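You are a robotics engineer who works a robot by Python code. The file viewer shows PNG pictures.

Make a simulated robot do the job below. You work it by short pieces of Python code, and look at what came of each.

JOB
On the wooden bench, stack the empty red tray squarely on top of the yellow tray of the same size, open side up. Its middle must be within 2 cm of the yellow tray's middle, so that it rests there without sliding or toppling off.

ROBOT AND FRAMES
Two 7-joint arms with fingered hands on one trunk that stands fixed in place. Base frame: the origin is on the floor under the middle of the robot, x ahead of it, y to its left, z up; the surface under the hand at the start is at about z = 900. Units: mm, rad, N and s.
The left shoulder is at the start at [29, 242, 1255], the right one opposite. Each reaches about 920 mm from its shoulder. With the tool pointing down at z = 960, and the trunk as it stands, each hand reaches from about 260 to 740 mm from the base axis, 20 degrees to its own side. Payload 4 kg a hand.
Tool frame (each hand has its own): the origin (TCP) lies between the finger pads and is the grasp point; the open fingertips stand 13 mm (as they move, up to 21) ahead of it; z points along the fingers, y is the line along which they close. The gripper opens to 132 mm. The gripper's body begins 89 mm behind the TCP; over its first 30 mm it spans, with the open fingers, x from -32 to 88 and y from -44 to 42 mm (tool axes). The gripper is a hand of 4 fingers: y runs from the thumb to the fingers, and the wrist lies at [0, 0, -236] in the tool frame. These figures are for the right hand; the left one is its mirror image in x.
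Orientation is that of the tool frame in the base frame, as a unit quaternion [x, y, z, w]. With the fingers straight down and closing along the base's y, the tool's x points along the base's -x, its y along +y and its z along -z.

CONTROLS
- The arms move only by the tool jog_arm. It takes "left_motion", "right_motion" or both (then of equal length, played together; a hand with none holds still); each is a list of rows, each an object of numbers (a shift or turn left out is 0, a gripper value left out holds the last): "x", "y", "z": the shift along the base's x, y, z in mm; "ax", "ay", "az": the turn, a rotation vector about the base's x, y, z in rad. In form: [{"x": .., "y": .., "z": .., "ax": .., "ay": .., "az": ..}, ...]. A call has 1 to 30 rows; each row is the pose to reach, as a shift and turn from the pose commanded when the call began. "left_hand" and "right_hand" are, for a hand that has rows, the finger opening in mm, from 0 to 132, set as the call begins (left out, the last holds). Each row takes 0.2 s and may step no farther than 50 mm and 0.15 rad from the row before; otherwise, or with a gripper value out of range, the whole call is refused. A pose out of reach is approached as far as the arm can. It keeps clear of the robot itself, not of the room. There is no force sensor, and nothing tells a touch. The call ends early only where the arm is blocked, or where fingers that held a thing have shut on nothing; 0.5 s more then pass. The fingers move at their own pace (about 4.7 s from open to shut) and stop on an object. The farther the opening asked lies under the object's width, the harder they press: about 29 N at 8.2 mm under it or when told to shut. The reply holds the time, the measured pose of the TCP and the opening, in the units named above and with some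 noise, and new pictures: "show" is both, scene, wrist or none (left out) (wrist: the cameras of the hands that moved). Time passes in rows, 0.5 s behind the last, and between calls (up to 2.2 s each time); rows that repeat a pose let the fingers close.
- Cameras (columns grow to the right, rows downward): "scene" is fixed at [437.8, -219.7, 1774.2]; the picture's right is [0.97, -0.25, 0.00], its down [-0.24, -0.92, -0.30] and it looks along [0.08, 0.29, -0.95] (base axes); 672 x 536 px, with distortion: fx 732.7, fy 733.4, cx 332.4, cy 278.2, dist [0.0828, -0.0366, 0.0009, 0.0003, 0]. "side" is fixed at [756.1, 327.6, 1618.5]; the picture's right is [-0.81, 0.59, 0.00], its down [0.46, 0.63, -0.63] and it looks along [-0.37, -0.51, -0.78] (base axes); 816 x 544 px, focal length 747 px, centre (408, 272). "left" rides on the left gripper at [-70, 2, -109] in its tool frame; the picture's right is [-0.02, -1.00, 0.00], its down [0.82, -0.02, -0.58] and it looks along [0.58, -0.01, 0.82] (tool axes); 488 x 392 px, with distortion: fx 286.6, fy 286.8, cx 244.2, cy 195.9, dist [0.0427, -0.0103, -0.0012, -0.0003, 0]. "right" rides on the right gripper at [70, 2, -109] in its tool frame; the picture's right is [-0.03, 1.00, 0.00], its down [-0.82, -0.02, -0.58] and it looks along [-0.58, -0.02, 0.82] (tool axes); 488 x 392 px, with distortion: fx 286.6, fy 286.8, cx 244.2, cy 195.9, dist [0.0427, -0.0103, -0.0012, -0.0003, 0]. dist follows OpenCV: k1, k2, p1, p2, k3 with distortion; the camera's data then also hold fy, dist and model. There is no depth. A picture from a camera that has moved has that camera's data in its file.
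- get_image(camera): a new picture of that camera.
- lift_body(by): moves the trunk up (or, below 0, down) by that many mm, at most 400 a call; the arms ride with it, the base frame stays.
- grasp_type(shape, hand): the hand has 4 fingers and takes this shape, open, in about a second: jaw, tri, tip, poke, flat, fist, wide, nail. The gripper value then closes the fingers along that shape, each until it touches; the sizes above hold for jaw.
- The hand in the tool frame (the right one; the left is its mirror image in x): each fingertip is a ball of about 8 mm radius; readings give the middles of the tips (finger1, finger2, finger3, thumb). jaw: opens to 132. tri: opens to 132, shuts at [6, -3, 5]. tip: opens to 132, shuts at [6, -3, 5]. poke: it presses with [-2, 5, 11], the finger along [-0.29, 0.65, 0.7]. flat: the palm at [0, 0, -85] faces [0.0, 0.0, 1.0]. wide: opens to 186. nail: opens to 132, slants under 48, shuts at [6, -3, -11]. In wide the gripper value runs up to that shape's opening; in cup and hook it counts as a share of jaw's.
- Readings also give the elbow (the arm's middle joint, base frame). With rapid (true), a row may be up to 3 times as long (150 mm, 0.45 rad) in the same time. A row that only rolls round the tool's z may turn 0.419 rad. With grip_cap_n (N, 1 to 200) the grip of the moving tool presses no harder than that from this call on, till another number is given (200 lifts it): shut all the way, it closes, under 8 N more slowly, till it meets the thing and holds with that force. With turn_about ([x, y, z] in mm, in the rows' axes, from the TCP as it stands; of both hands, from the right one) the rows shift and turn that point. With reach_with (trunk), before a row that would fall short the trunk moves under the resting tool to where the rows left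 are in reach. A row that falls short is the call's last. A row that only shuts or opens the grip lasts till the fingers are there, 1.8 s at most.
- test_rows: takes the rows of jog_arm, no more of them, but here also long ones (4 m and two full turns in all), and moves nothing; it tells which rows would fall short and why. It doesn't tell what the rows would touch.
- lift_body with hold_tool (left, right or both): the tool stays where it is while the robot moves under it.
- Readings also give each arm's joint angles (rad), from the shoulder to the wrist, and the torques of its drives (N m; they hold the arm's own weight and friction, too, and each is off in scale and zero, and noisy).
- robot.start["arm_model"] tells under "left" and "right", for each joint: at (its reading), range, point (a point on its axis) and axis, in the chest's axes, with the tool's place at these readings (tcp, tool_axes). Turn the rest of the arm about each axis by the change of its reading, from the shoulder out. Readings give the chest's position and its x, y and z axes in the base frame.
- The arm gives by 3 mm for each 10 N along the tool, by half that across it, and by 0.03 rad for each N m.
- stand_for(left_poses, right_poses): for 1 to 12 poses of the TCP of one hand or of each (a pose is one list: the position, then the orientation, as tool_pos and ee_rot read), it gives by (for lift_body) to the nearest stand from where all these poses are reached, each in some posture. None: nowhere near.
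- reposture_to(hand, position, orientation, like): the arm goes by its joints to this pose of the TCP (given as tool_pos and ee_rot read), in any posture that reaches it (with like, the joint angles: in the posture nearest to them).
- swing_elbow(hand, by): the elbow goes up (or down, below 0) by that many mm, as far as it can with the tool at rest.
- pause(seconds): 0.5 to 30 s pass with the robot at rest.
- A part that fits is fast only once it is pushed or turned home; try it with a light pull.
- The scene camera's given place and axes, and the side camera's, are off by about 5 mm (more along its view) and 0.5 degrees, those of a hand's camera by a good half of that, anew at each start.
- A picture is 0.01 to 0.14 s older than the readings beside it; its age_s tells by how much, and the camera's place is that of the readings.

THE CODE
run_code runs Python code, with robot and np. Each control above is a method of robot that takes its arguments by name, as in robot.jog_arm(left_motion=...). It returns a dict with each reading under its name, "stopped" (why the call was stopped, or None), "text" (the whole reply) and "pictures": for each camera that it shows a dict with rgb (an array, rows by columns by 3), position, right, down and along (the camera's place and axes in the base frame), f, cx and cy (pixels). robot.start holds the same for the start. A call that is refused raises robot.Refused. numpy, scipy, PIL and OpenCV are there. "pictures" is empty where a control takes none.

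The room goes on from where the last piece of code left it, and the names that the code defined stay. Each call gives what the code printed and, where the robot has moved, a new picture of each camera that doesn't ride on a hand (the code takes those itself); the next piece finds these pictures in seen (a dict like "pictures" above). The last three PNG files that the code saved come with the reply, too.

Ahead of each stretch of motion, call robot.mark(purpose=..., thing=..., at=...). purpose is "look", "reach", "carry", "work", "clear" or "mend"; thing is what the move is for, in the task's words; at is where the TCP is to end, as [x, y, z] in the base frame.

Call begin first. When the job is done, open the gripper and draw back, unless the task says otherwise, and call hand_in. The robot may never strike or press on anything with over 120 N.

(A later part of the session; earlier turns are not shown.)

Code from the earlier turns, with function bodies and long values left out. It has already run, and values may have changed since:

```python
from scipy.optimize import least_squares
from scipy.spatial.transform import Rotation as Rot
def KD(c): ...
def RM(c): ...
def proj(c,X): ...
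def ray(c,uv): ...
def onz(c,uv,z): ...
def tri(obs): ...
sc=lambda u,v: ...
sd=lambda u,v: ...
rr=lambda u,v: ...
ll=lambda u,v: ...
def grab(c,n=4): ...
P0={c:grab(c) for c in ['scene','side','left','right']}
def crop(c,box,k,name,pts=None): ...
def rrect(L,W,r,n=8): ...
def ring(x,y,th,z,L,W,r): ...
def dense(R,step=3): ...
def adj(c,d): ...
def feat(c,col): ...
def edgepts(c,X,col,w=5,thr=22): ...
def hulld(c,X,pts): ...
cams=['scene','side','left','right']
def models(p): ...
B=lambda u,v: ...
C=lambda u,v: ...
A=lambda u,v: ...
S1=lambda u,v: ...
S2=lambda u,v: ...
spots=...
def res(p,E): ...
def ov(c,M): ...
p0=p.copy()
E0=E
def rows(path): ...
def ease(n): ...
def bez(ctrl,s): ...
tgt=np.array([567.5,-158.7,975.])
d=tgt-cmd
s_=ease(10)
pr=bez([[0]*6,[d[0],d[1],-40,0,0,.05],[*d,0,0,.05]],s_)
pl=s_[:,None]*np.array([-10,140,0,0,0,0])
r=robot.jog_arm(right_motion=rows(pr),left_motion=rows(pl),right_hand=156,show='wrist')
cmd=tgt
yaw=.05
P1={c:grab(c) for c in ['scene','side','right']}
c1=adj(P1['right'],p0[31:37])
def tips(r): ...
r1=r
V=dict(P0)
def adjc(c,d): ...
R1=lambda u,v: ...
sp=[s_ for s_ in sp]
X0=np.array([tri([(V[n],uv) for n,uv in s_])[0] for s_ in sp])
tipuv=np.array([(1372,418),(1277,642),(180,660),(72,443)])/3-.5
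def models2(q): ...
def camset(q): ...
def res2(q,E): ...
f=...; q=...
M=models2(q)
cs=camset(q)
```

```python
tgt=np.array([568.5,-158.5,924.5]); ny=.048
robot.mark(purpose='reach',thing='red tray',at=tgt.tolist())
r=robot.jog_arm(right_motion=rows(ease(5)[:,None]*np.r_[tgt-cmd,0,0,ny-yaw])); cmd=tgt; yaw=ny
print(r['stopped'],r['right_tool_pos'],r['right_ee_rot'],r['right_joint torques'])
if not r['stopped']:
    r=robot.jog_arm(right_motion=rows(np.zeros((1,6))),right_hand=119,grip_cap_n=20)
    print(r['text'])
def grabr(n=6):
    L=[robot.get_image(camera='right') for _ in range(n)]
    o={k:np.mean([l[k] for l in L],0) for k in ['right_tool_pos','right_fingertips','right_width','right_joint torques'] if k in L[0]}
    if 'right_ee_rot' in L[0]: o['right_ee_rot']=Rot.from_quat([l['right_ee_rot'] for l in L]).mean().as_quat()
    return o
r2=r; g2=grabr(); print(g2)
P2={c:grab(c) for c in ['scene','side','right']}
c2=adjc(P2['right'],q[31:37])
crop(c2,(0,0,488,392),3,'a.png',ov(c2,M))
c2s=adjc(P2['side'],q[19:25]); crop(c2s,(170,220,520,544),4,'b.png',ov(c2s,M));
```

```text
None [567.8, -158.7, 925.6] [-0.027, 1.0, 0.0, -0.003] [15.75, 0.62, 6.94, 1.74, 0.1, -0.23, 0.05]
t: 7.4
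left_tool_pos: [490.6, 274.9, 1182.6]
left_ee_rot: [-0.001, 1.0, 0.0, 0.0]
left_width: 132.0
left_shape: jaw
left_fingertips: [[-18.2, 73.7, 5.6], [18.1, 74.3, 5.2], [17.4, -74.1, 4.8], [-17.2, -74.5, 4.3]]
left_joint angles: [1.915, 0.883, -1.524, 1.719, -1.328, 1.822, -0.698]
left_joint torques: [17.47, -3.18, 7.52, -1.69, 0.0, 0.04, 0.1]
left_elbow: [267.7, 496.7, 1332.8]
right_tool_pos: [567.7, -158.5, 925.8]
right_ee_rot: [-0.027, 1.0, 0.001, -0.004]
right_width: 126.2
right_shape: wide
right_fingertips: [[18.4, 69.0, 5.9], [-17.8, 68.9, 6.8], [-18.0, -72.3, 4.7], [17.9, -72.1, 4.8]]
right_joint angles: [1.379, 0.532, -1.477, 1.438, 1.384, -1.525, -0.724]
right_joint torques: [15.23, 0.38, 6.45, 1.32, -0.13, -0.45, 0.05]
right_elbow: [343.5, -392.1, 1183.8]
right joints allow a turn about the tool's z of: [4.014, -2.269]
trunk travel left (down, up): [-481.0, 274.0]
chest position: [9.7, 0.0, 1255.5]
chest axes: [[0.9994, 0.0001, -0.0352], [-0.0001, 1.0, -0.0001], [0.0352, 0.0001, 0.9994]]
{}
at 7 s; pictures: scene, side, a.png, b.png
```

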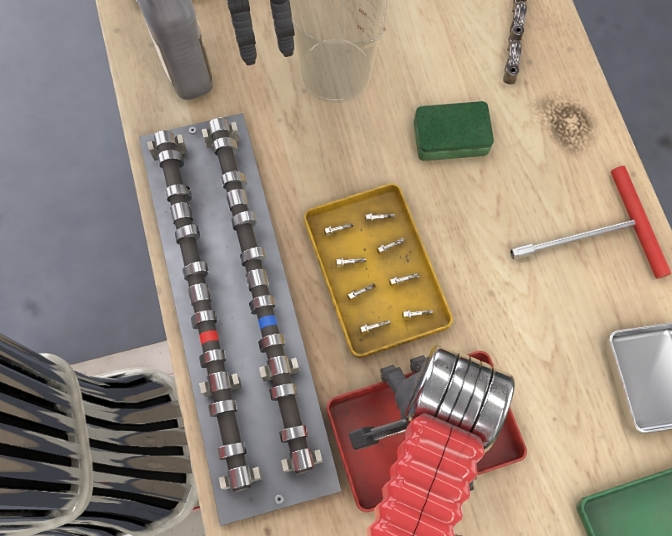

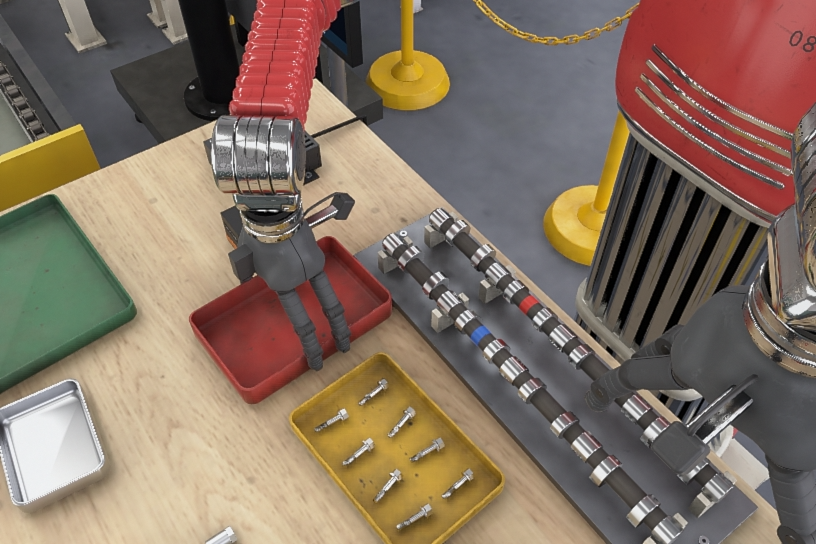

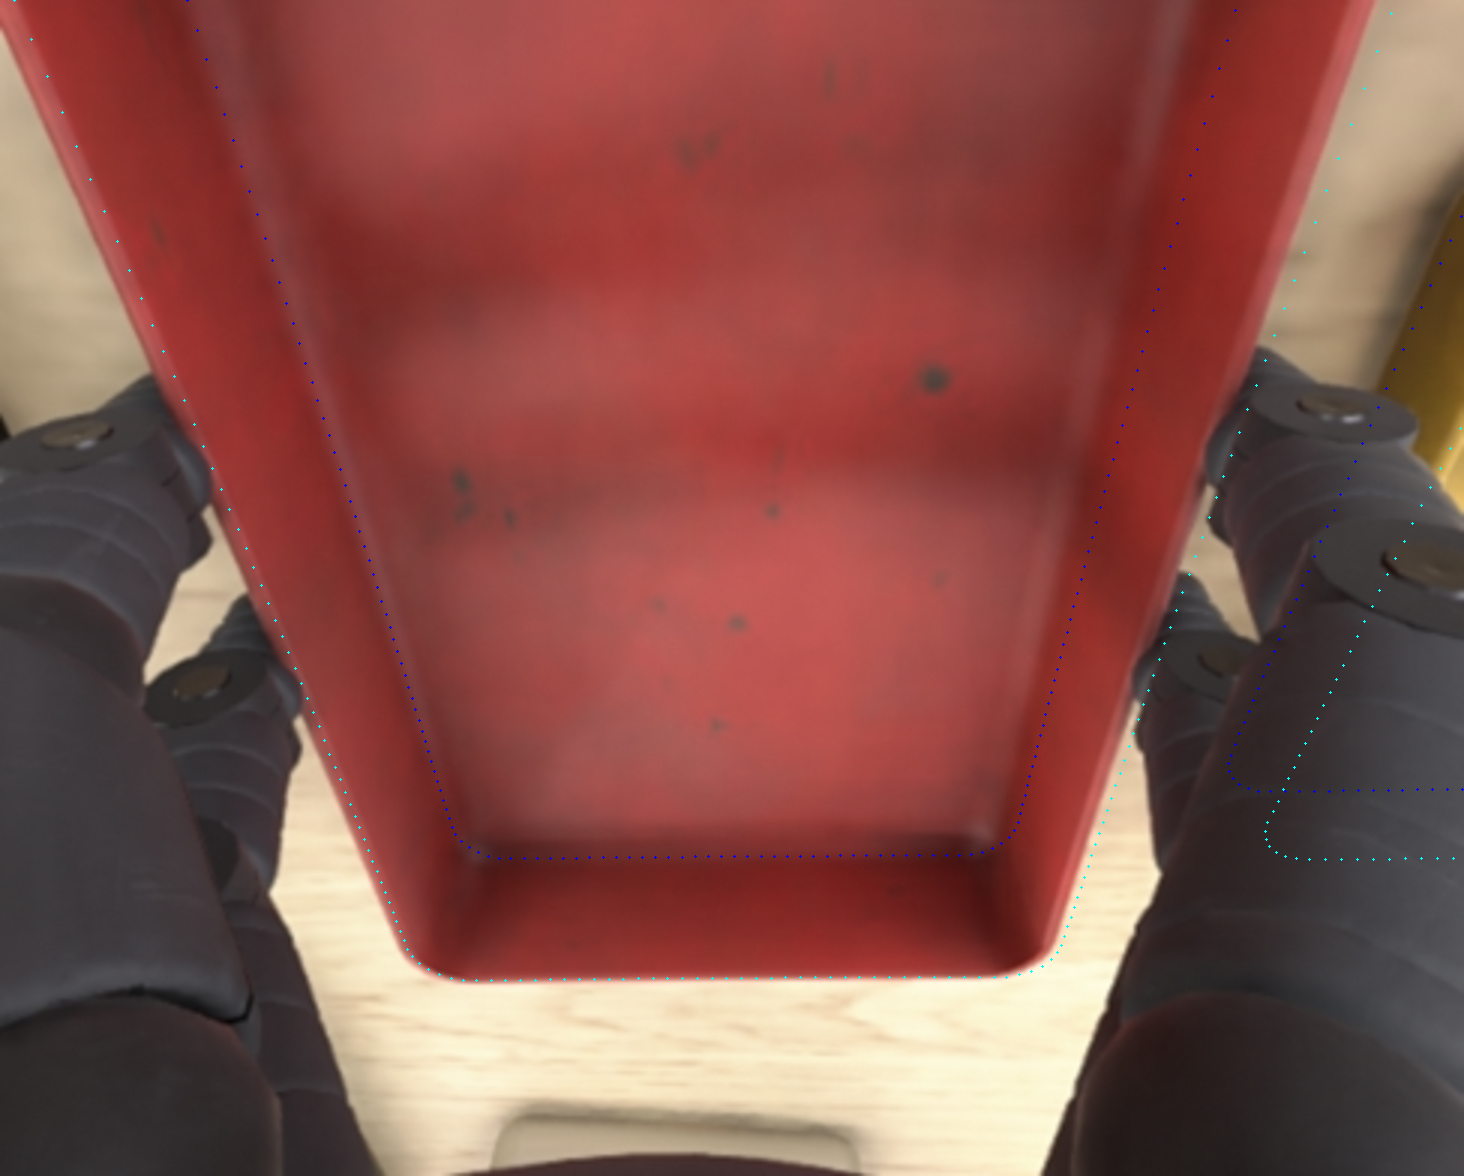

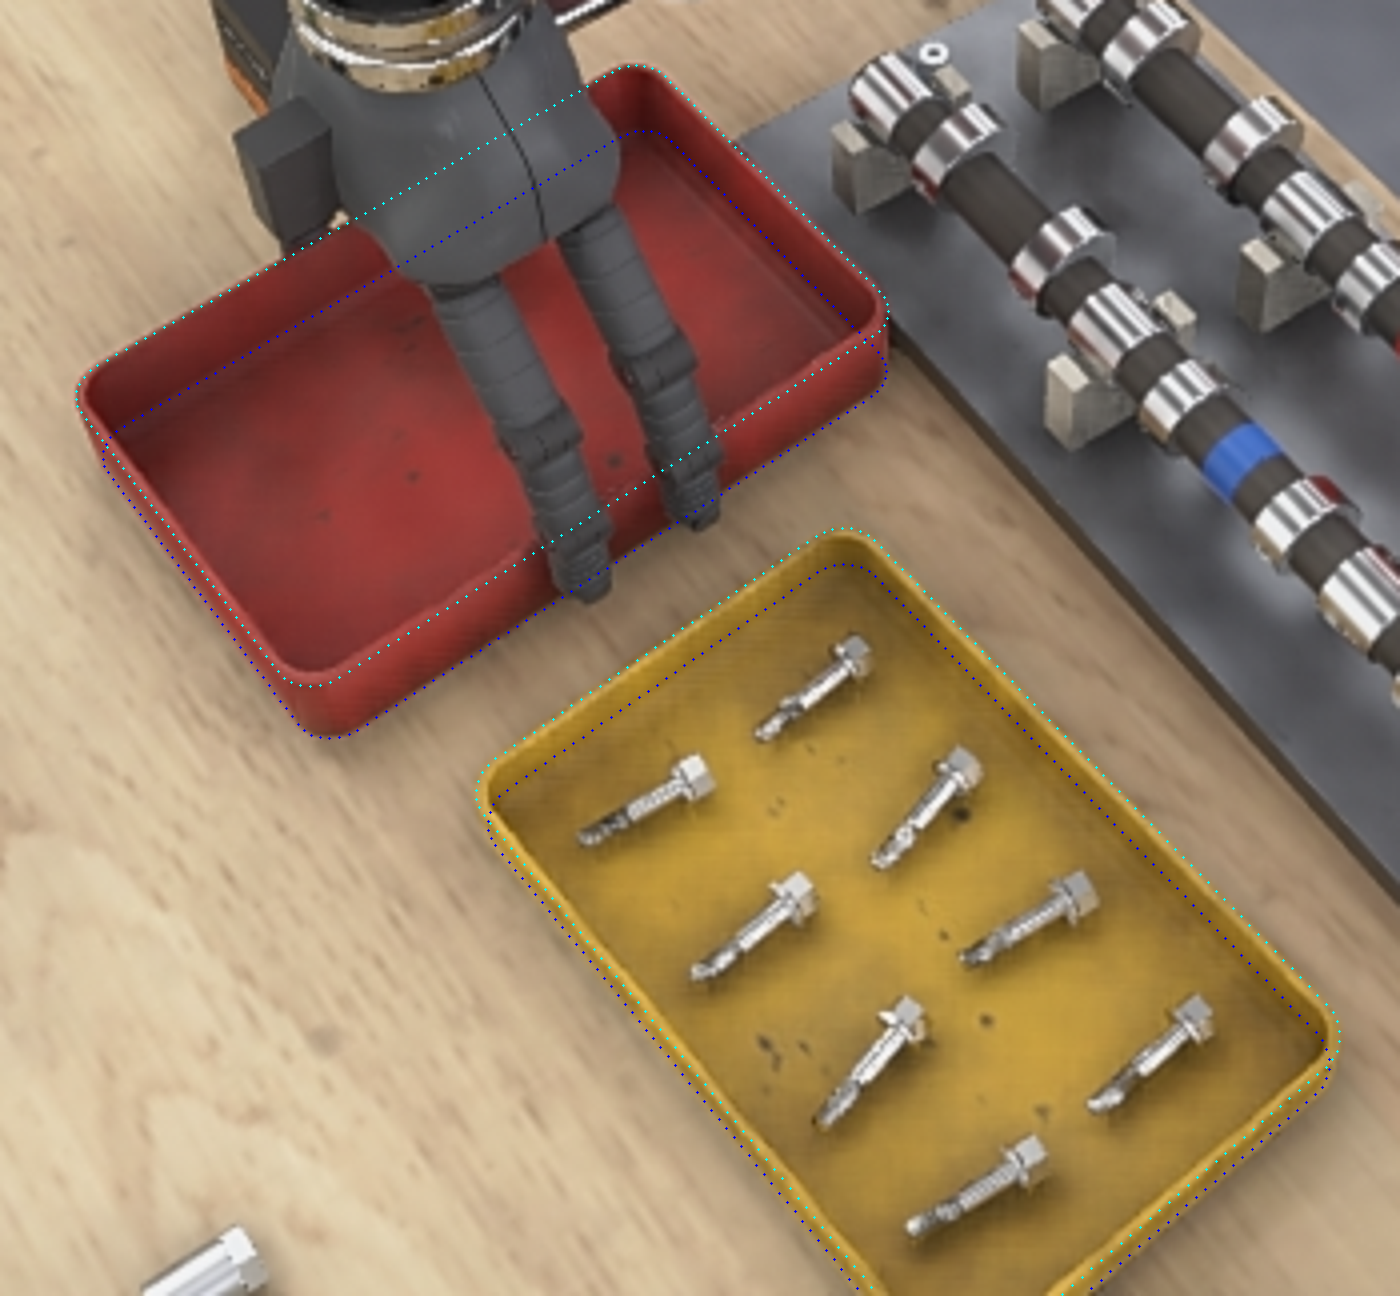

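```python
tgt=np.array([569.2,43.0,951.]); ny=1.639
N=22; i=np.arange(1,N+1)
def ss(a,b): 
    t=np.clip((i-a)/(b-a),0,1); return t*t*(3-2*t)
def trap(a,b,k=3):
    v=np.clip(np.minimum(i-.5-a,b-(i-.5))/k,0,1); return np.cumsum(v)/v.sum()
d=tgt-cmd
path=np.zeros((N,6)); s_=ss(2,18)
path[:,0]=d[0]*s_+14*np.sin(np.pi*s_); path[:,1]=d[1]*s_
path[:,2]=75*ss(0,6)+(d[2]-75)*ss(15,22); path[:,5]=(ny-yaw)*trap(3,18)
print(np.abs(np.diff(path,axis=0)).max(0))
t=robot.test_rows(right_motion=rows(path))['text']; print(t)
if 'every row is in reach' in t:
    robot.mark(purpose='carry',thing='red tray',at=[569.2,43.0,942.])
    r=robot.jog_arm(right_motion=rows(path)); cmd=tgt; yaw=ny; r3=r
    print(r['text'])
    P3={c:grab(c) for c in ['scene','side','right','left']}
    c3={n:adjc(P3[n],q[13+6*k:19+6*k]) for k,n in enumerate(cams)}
    L_,W_,r_=q[9:12]
    def redat(x,y,th,z): return np.vstack([ring(x,y,th,z+.5,L_-q[43],W_-q[43],r_),ring(x,y,th,z+q[7],L_,W_,r_)])
    M3={'r':redat(q[3],q[4],q[5],q[6]+r['right_tool_pos'][2]-925.7),'y':M['y']}
    crop(c3['right'],(0,0,488,392),3,'a.png',ov(c3['right'],M3))
    crop(c3['side'],(260,290,540,544),5,'b.png',ov(c3['side'],{'r':M3['r']}))
    crop(c3['scene'],(280,150,480,380),5,'c.png',ov(c3['scene'],{'r':M3['r']}))
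```

```text
[ 2.775 18.792 18.056  0.     0.     0.133]
every row is in reach
right fingertips at the last pose, as now bent (base frame): [[500.0, 20.0, 947.0], [498.0, 56.0, 947.0], [638.0, 66.0, 948.0], [641.0, 30.0, 948.0]]
t: 12.3
left_tool_pos: [490.8, 274.9, 1182.5]
left_ee_rot: [-0.001, 1.0, 0.0, 0.0]
left_width: 132.0
left_shape: jaw
left_fingertips: [[-18.2, 73.7, 5.6], [18.1, 74.3, 5.2], [17.4, -74.1, 4.8], [-17.2, -74.5, 4.3]]
left_joint angles: [1.916, 0.883, -1.522, 1.717, -1.326, 1.824, -0.698]
left_joint torques: [17.24, -3.11, 7.57, -1.8, 0.02, 0.04, 0.1]
left_elbow: [264.9, 495.6, 1329.2]
right_tool_pos: [566.8, 41.8, 954.2]
right_ee_rot: [0.732, -0.682, 0.0, 0.002]
right_width: 125.3
right_shape: wide
right_fingertips: [[19.2, 69.9, 5.6], [-17.7, 70.1, 5.8], [-18.0, -71.5, 5.4], [17.2, -70.5, 5.0]]
right_joint angles: [1.47, 0.04, -1.534, 1.1, 1.435, -1.539, -2.154]
right_joint torques: [17.47, -0.82, 6.68, 1.84, 0.12, -0.25, 0.06]
right_elbow: [378.7, -227.1, 1205.3]
right joints allow a turn about the tool's z of: [5.236, -0.698]
trunk travel left (down, up): [-481.0, 274.0]
chest position: [11.5, 0.2, 1252.4]
chest axes: [[0.9994, -0.0001, -0.0358], [0.0, 1.0, -0.0001], [0.0358, 0.0001, 0.9994]]
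at 12 s; pictures: scene, side, a.png, b.png, c.png
```

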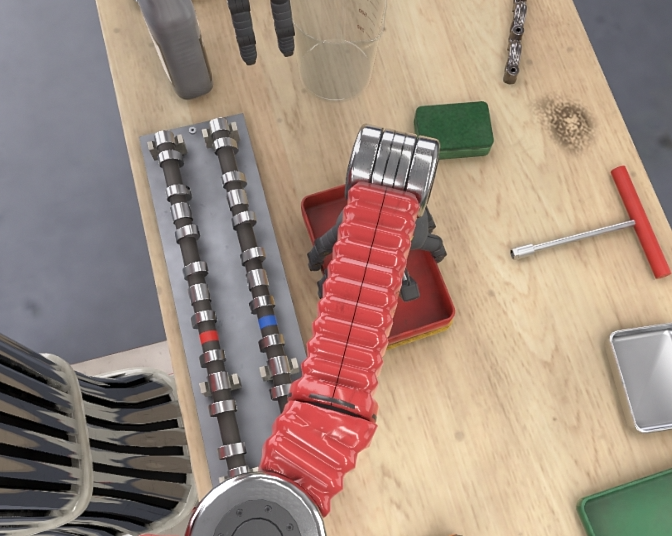

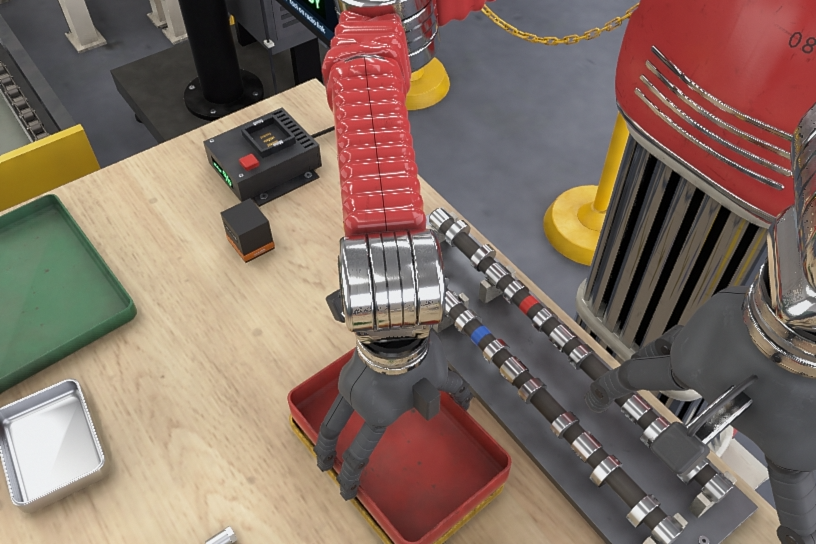

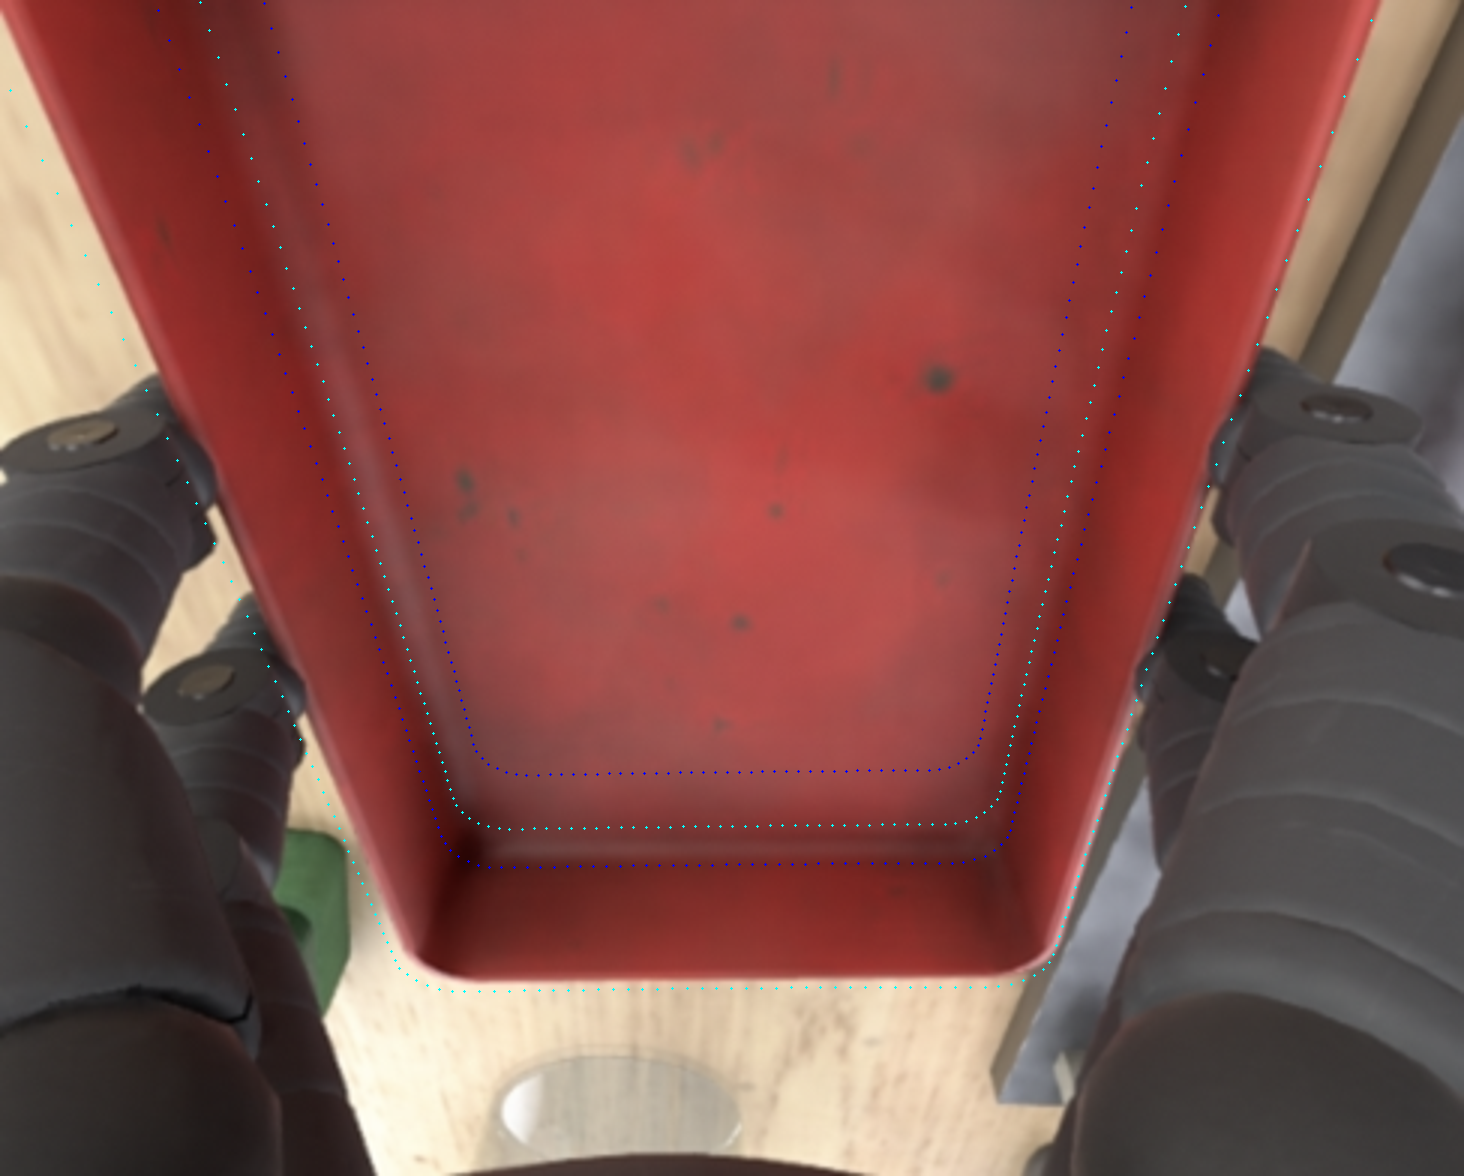

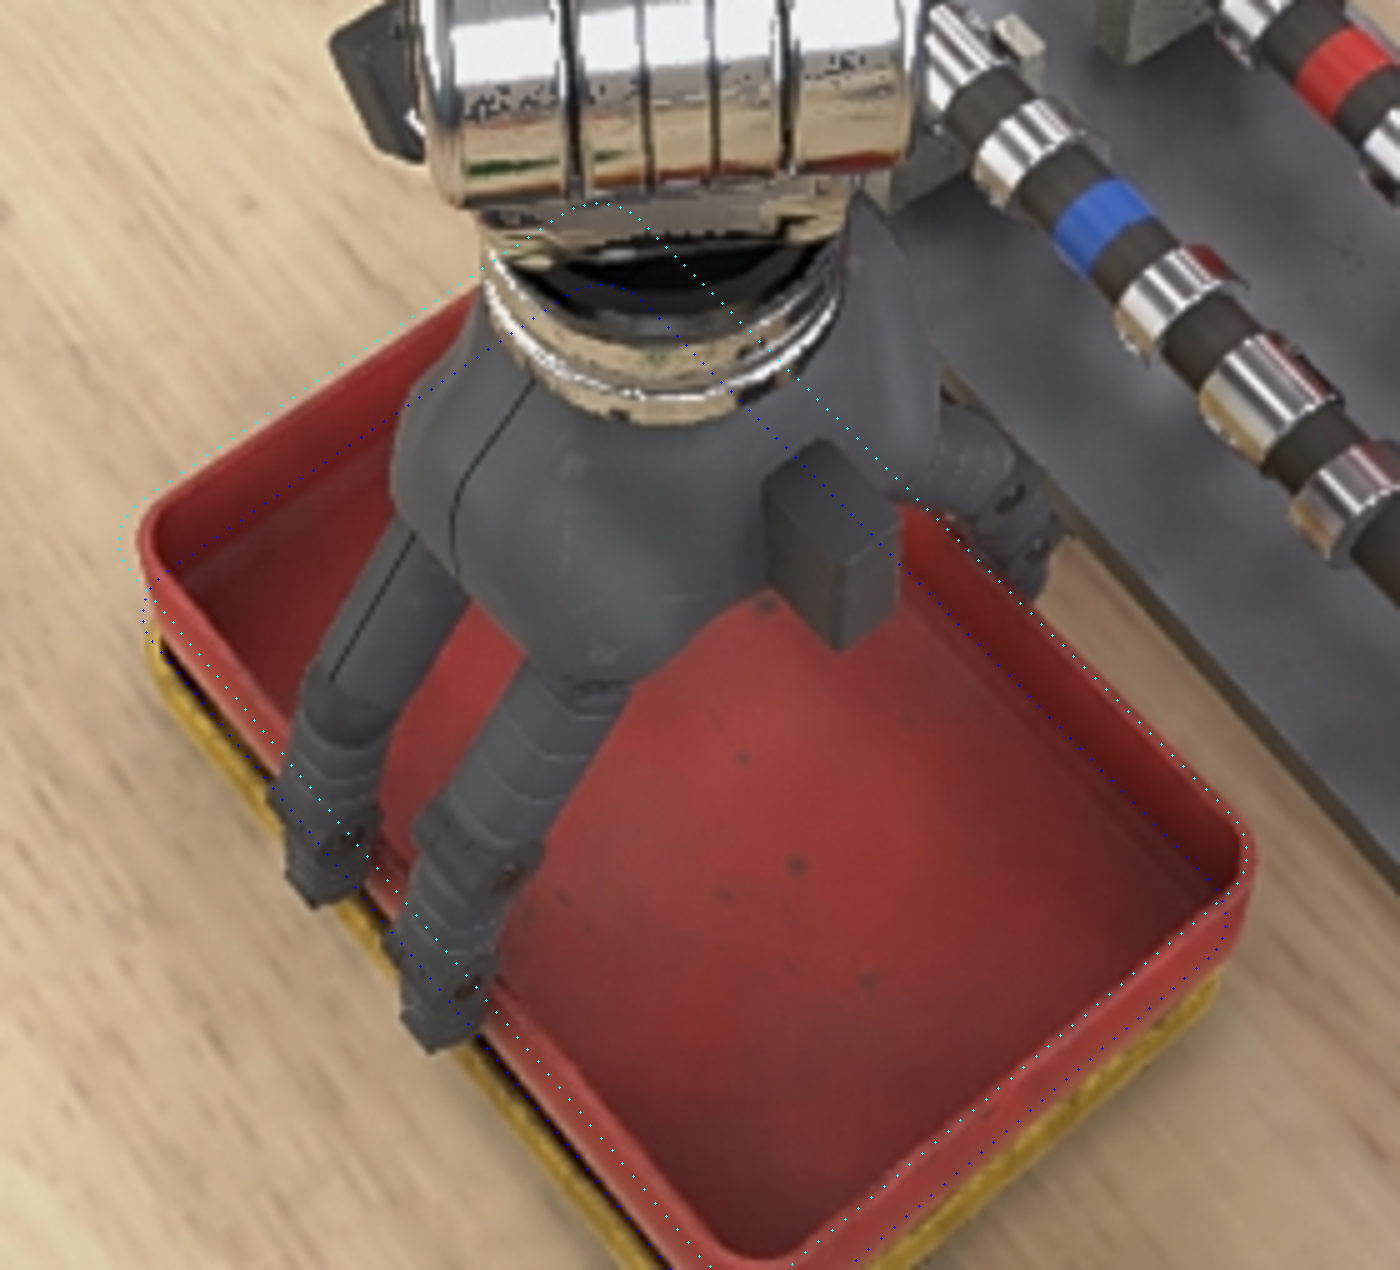

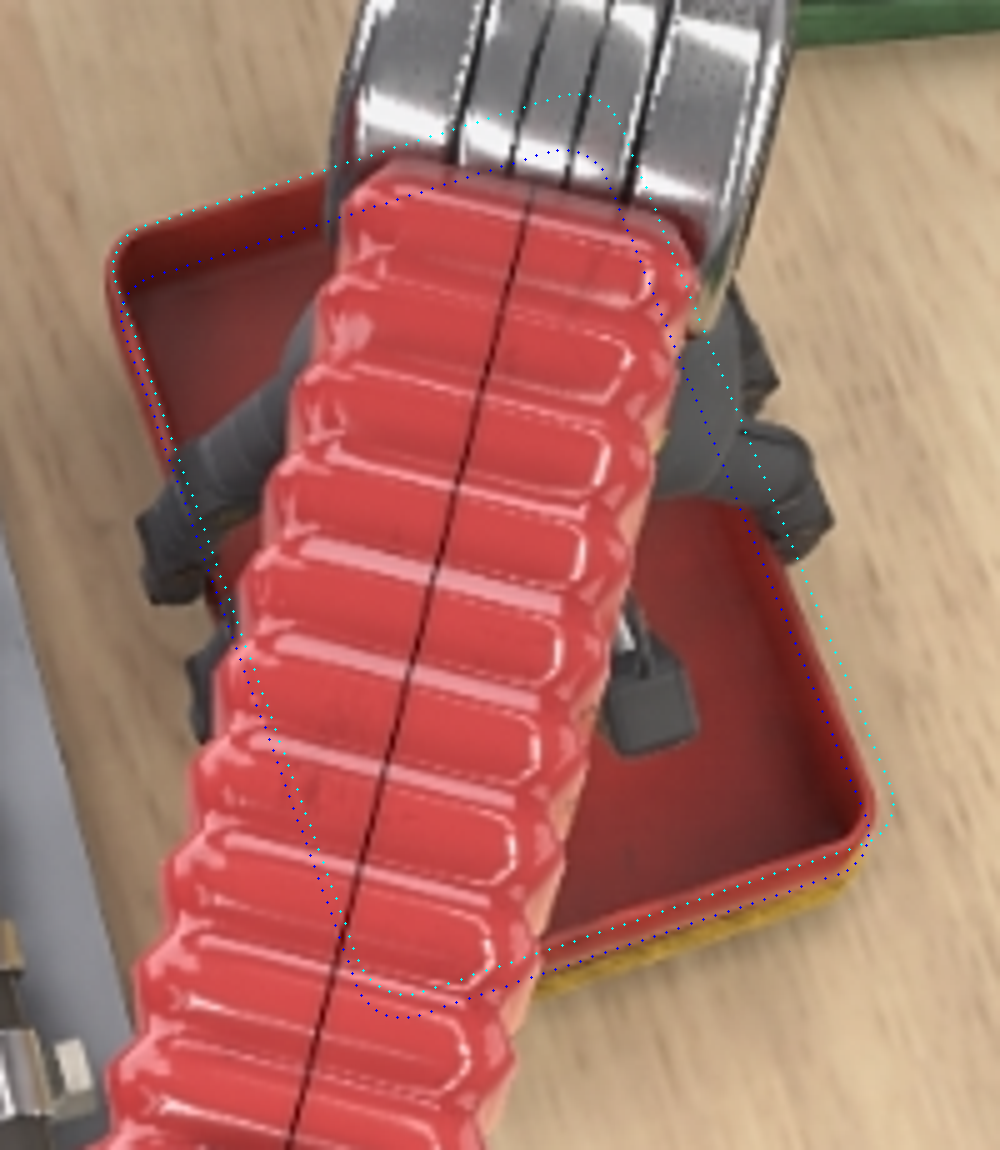

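```python
def fitred(cset,x0,names,fixz=None,col='r',mod=None):
    x=np.r_[x0,0.]; mod=mod or redat
    for w in [4,2]:
        EE={n:edgepts(cset[n],mod(*x[:4]),col,w) for n in names}
        def rs(x):
            o=[hulld(cset[n],mod(*x[:4]),EE[n])-x[4] for n in names]
            if fixz is not None: o.append(np.full(20,(x[3]-fixz)*5))
            return np.concatenate(o)
        f=least_squares(rs,x,loss='cauchy',f_scale=.5,x_scale=[1,1,.01,1,1]); x=f.x
    return x,{n:len(e) for n,e in EE.items()},np.median(abs(f.fun))
def yelat(x,y,th,z): return np.vstack([ring(x,y,th,z+.5,L_-q[43],W_-q[43],r_),ring(x,y,th,z+q[8],L_,W_,r_)])
print('start red',fitred(cs,[q[0],q[1],q[2],q[6]],['scene','side']))
print('start yel',fitred(cs,[q[3],q[4],q[5],q[6]],['scene','side'],col='y',mod=yelat))
print('now',fitred(c3,[567,42,1.64,934],['scene','side']))
print('now hand',fitred(c3,[567,42,1.64,934],['right'],fixz=935.4))
print('grasp hand',fitred({'right':c2},[q[0],q[1],q[2],q[6]],['right'],fixz=q[6]))
# floor spots in the side picture
Xs=q[44:].reshape(-1,3)
for k,uv in [(0,(767,605)),(1,(797,866)),(2,(869,982)),(7,(744,757))]:
    loc=Rot.from_rotvec([0,0,1.64-q[2]]).apply(Xs[k]-[q[0],q[1],q[6]])
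    print([ (onz(c3['side'],[(260+uv[0]/5-.5,290+uv[1]/5-.5)],z+loc[2])[0]-loc) for z in (932,935.4)])
print(P3['right']['position'],P2['right']['position'])
crop(P3['left'],(0,0,488,392),2,'a.png');
```

```text
start red (array([ 567.884, -158.437,    0.05 ,  906.957,    0.035]), {'scene': 163, 'side': 179}, np.float64(0.039346227973436405))
start yel (array([569.732,  43.17 ,   1.64 , 906.884,   0.042]), {'scene': 175, 'side': 180}, np.float64(0.20307963752208225))
now (array([567.001,  44.103,   1.634, 932.76 ,   0.022]), {'scene': 106, 'side': 96}, np.float64(0.20240436757899227))
now hand (array([568.287,  42.762,   1.637, 935.4  ,  -2.008]), {'right': 191}, np.float64(0.000831616794130241))
grasp hand (array([ 568.602, -160.187,    0.052,  906.963,   -0.261]), {'right': 230}, np.float64(0.1924821149250704))
[array([566.463,  43.974, 932.   ]), array([567.57 ,  45.462, 935.4  ])]
[array([567.19 ,  43.935, 932.   ]), array([568.152,  45.178, 935.4  ])]
[array([567.493,  44.212, 932.   ]), array([568.44 ,  45.319, 935.4  ])]
[array([566.707,  43.862, 932.   ]), array([567.696,  45.228, 935.4  ])]
[ 571.7  -26.2 1063.2] [ 499.4 -161.7 1036.6]
at 12 s; pictures: a.png
```

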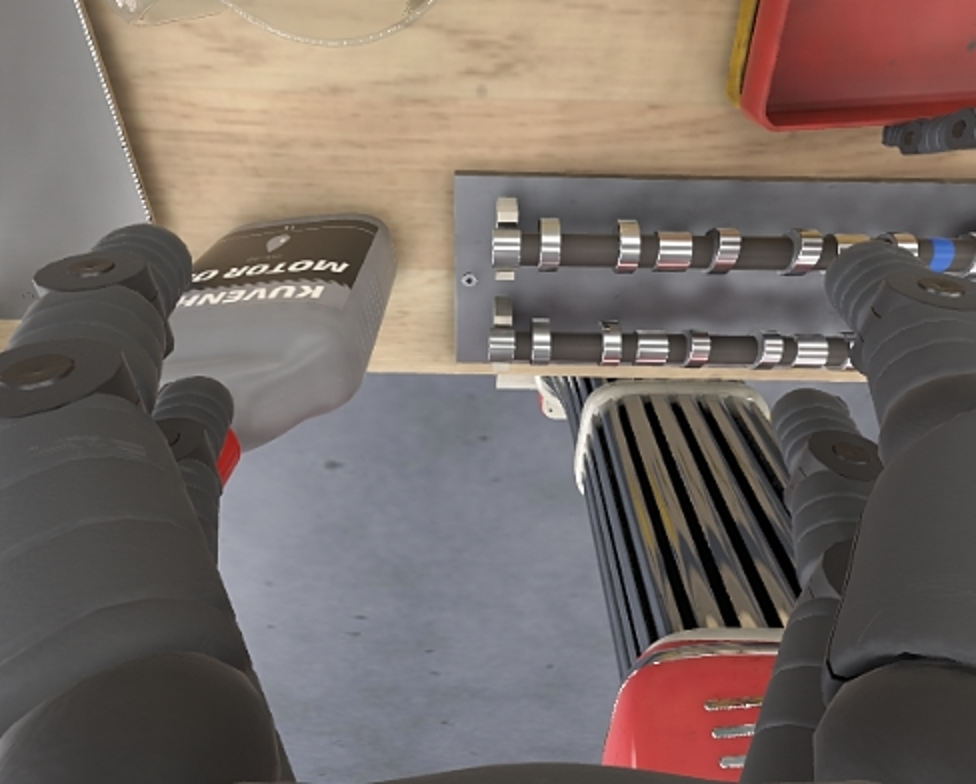

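```python
dd=np.array([2.4,-0.8,-10.0]); 
robot.mark(purpose='carry',thing='red tray',at=(cmd+dd).tolist())
path=np.array([[1.4,-.5,-2,0,0,.002],[2.4,-.8,-5,0,0,.004],[2.4,-.8,-7.5,0,0,.004],[2.4,-.8,-9,0,0,.004],[2.4,-.8,-10,0,0,.004]])
r=robot.jog_arm(right_motion=rows(path)); cmd=cmd+dd; yaw+=.004; r4=r
print(r['stopped'],*[(k,r[k]) for k in r if k.startswith('right_')],sep='\n')
P4={c:grab(c) for c in cams}
c4={n:adjc(P4[n],q[13+6*k:19+6*k]) for k,n in enumerate(cams)}
print('now',fitred(c4,[569,43,1.64,924],['scene','side']),P4['right']['position'])
crop(c4['right'],(0,0,488,392),3,'a.png')
crop(c4['side'],(260,290,540,544),5,'b.png')
crop(c4['left'],(340,0,488,100),8,'c.png');
```

```text
None
('right_tool_pos', [568.7, 42.8, 948.7])
('right_ee_rot', [0.732, -0.682, 0.0, 0.0])
('right_width', 125.3)
('right_shape', 'wide')
('right_fingertips', [[19.2, 69.9, 5.6], [-17.7, 70.1, 5.8], [-18.0, -71.5, 5.4], [17.2, -70.5, 5.0]])
('right_joint angles', [1.463, 0.035, -1.536, 1.08, 1.429, -1.531, -2.168])
('right_joint torques', [12.47, -1.56, 4.2, 0.55, -0.06, 0.47, 0.09])
('right_elbow', [380.6, -224.2, 1202.5])
now (array([569.286,  42.587,   1.641, 928.787,   0.017]), {'scene': 112, 'side': 114}, np.float64(0.22201223927811498)) [ 574.4  -28.  1059. ]
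at 13 s; pictures: scene, side, a.png, b.png, c.png
```

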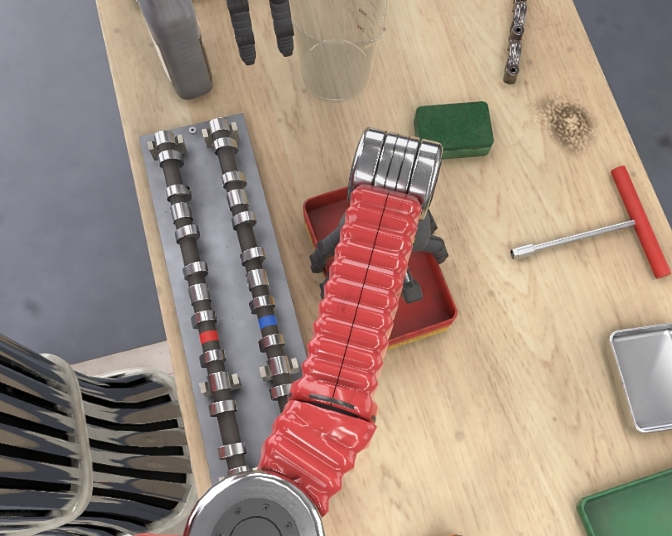

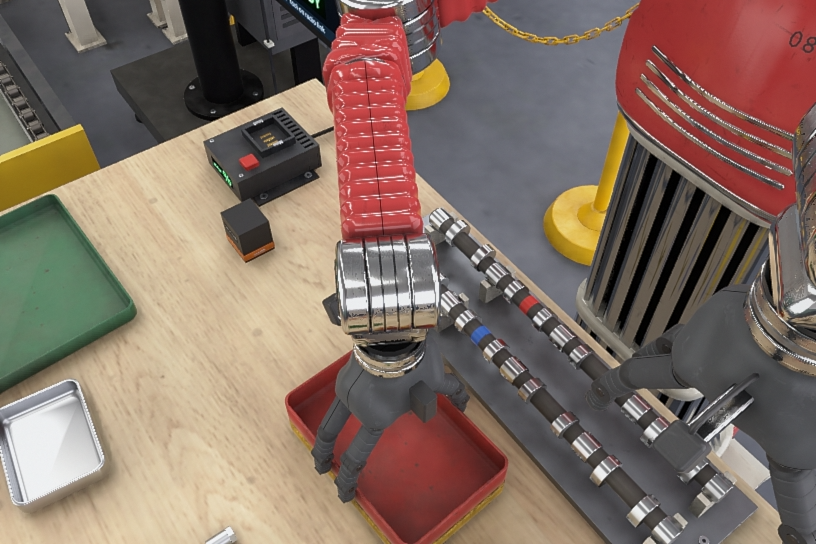

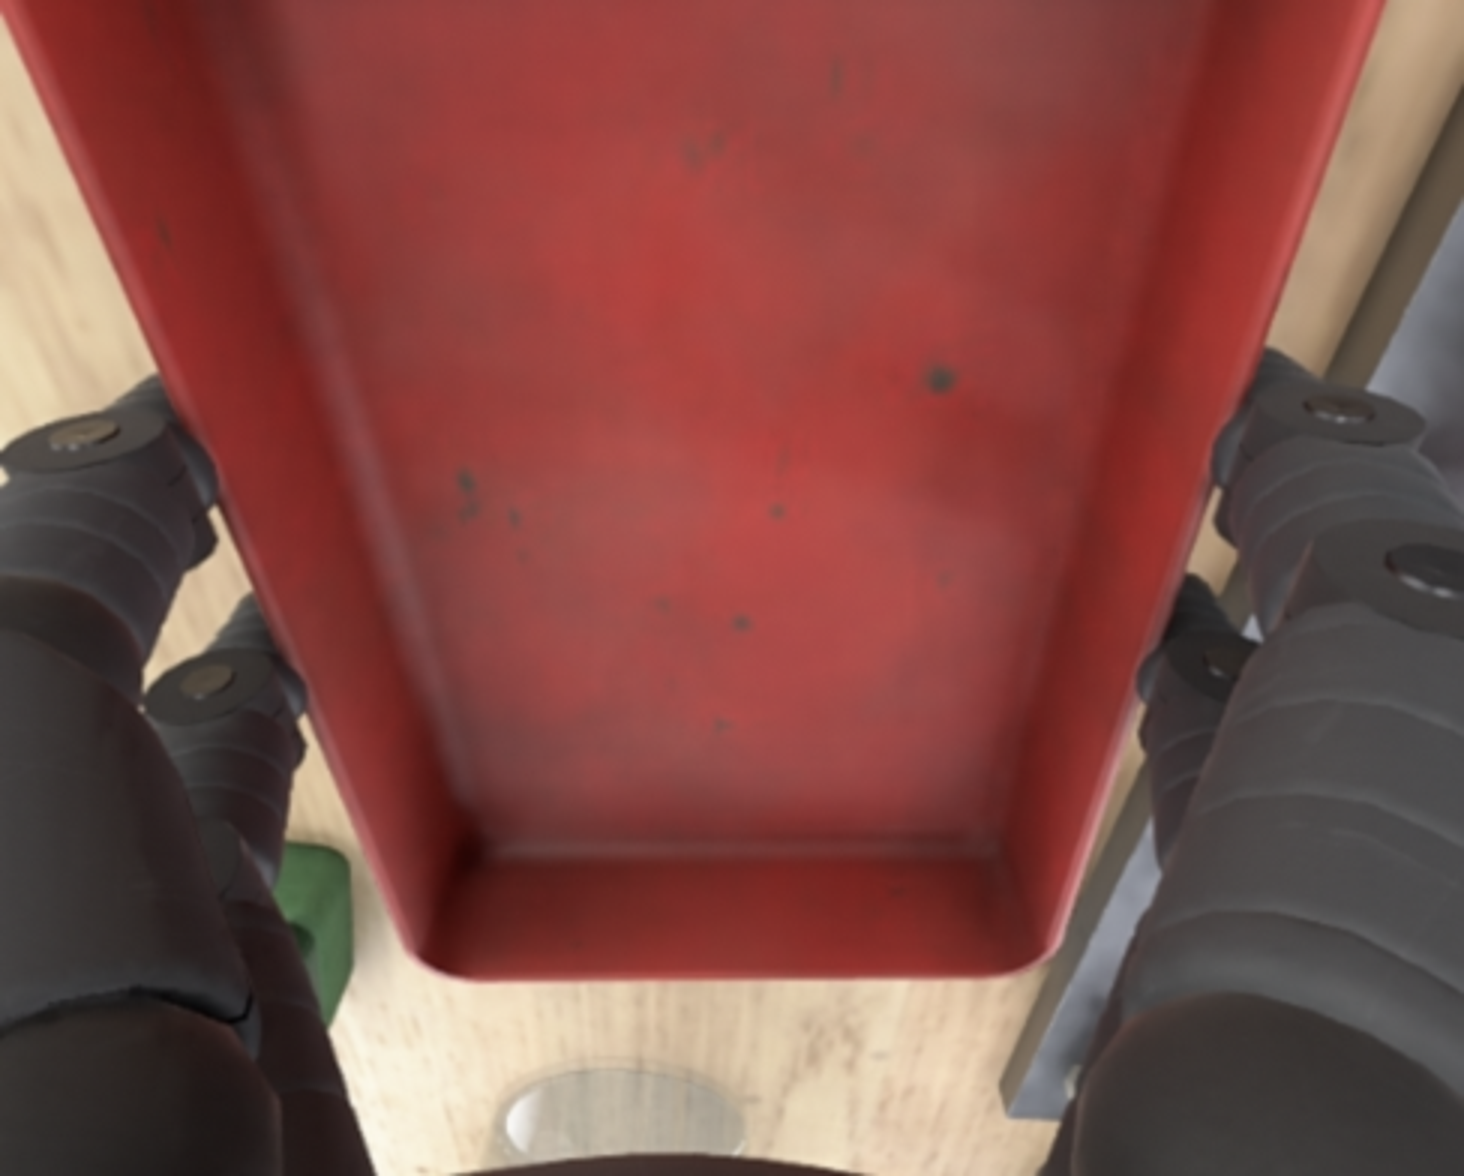

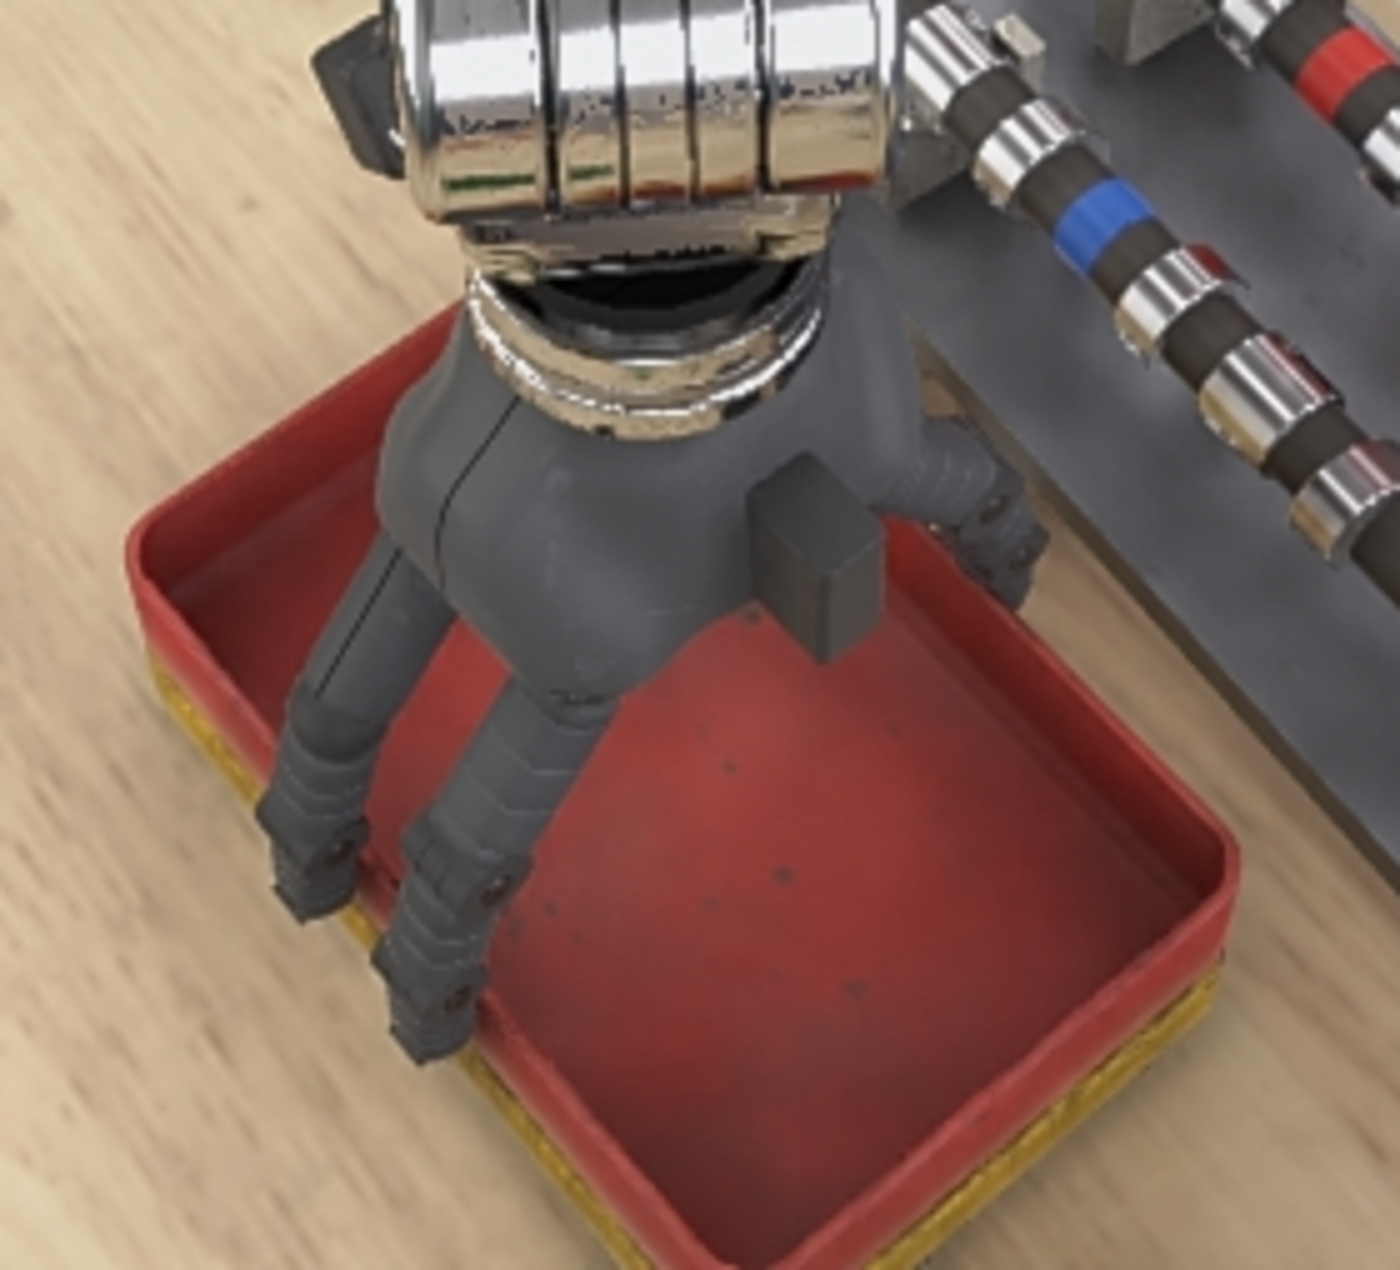

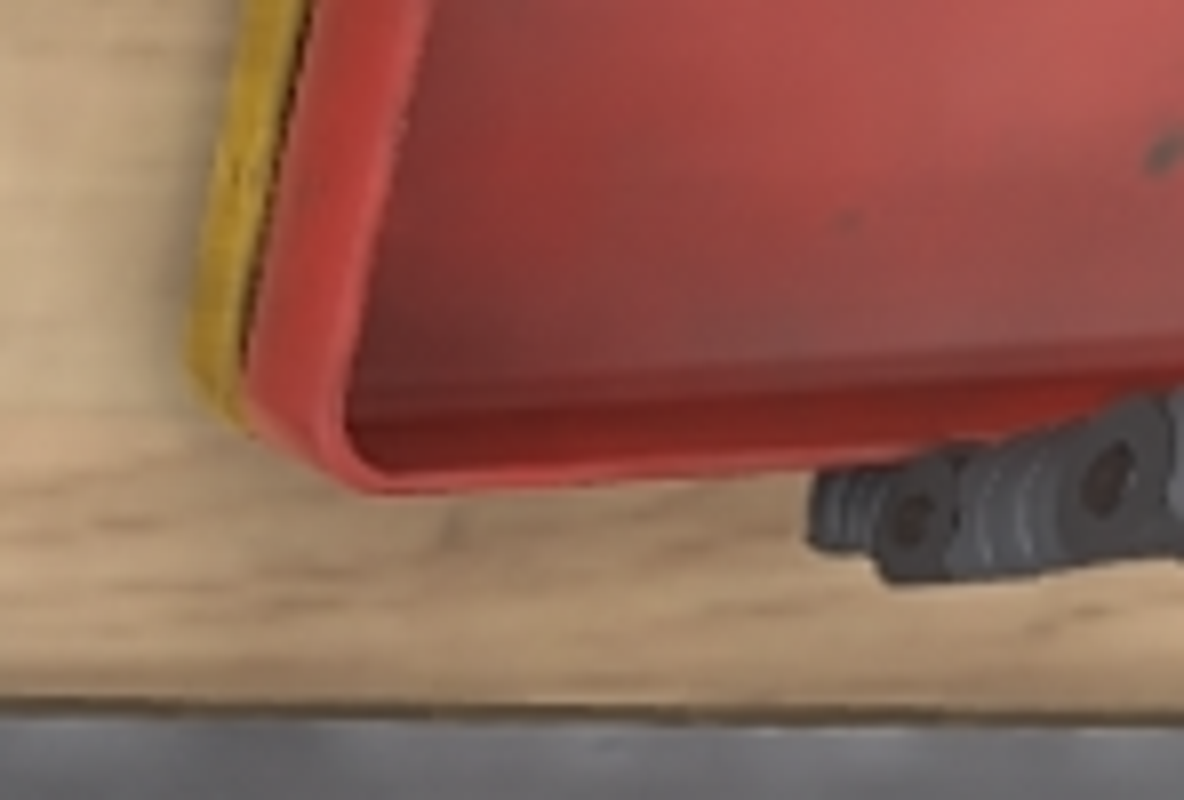

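```python
print('floor spot heights',q[44:].reshape(-1,3)[:,2])
np.set_printoptions(precision=4,suppress=True)
for PP in (P3,P4):
    Rr=RM(PP['right']).T@RM(P2['right']); print('tray normal',Rr@[0,0,1])
M4={'r':redat(569.3,42.6,1.641,928.8),'y':M['y']}
crop(c4['left'],(350,0,420,70),14,'a.png',ov(c4['left'],M4))
crop(c4['side'],(420,440,520,544),10,'b.png')
crop(c4['scene'],(380,290,470,360),12,'c.png');
```

```text
floor spot heights [906.074 906.444 906.442 906.781 906.828 908.831 906.108 906.549]
tray normal [ 0.0001 -0.0007  0.9999]
tray normal [-0.002  -0.0018  1.    ]
at 13 s; pictures: a.png, b.png, c.png
```

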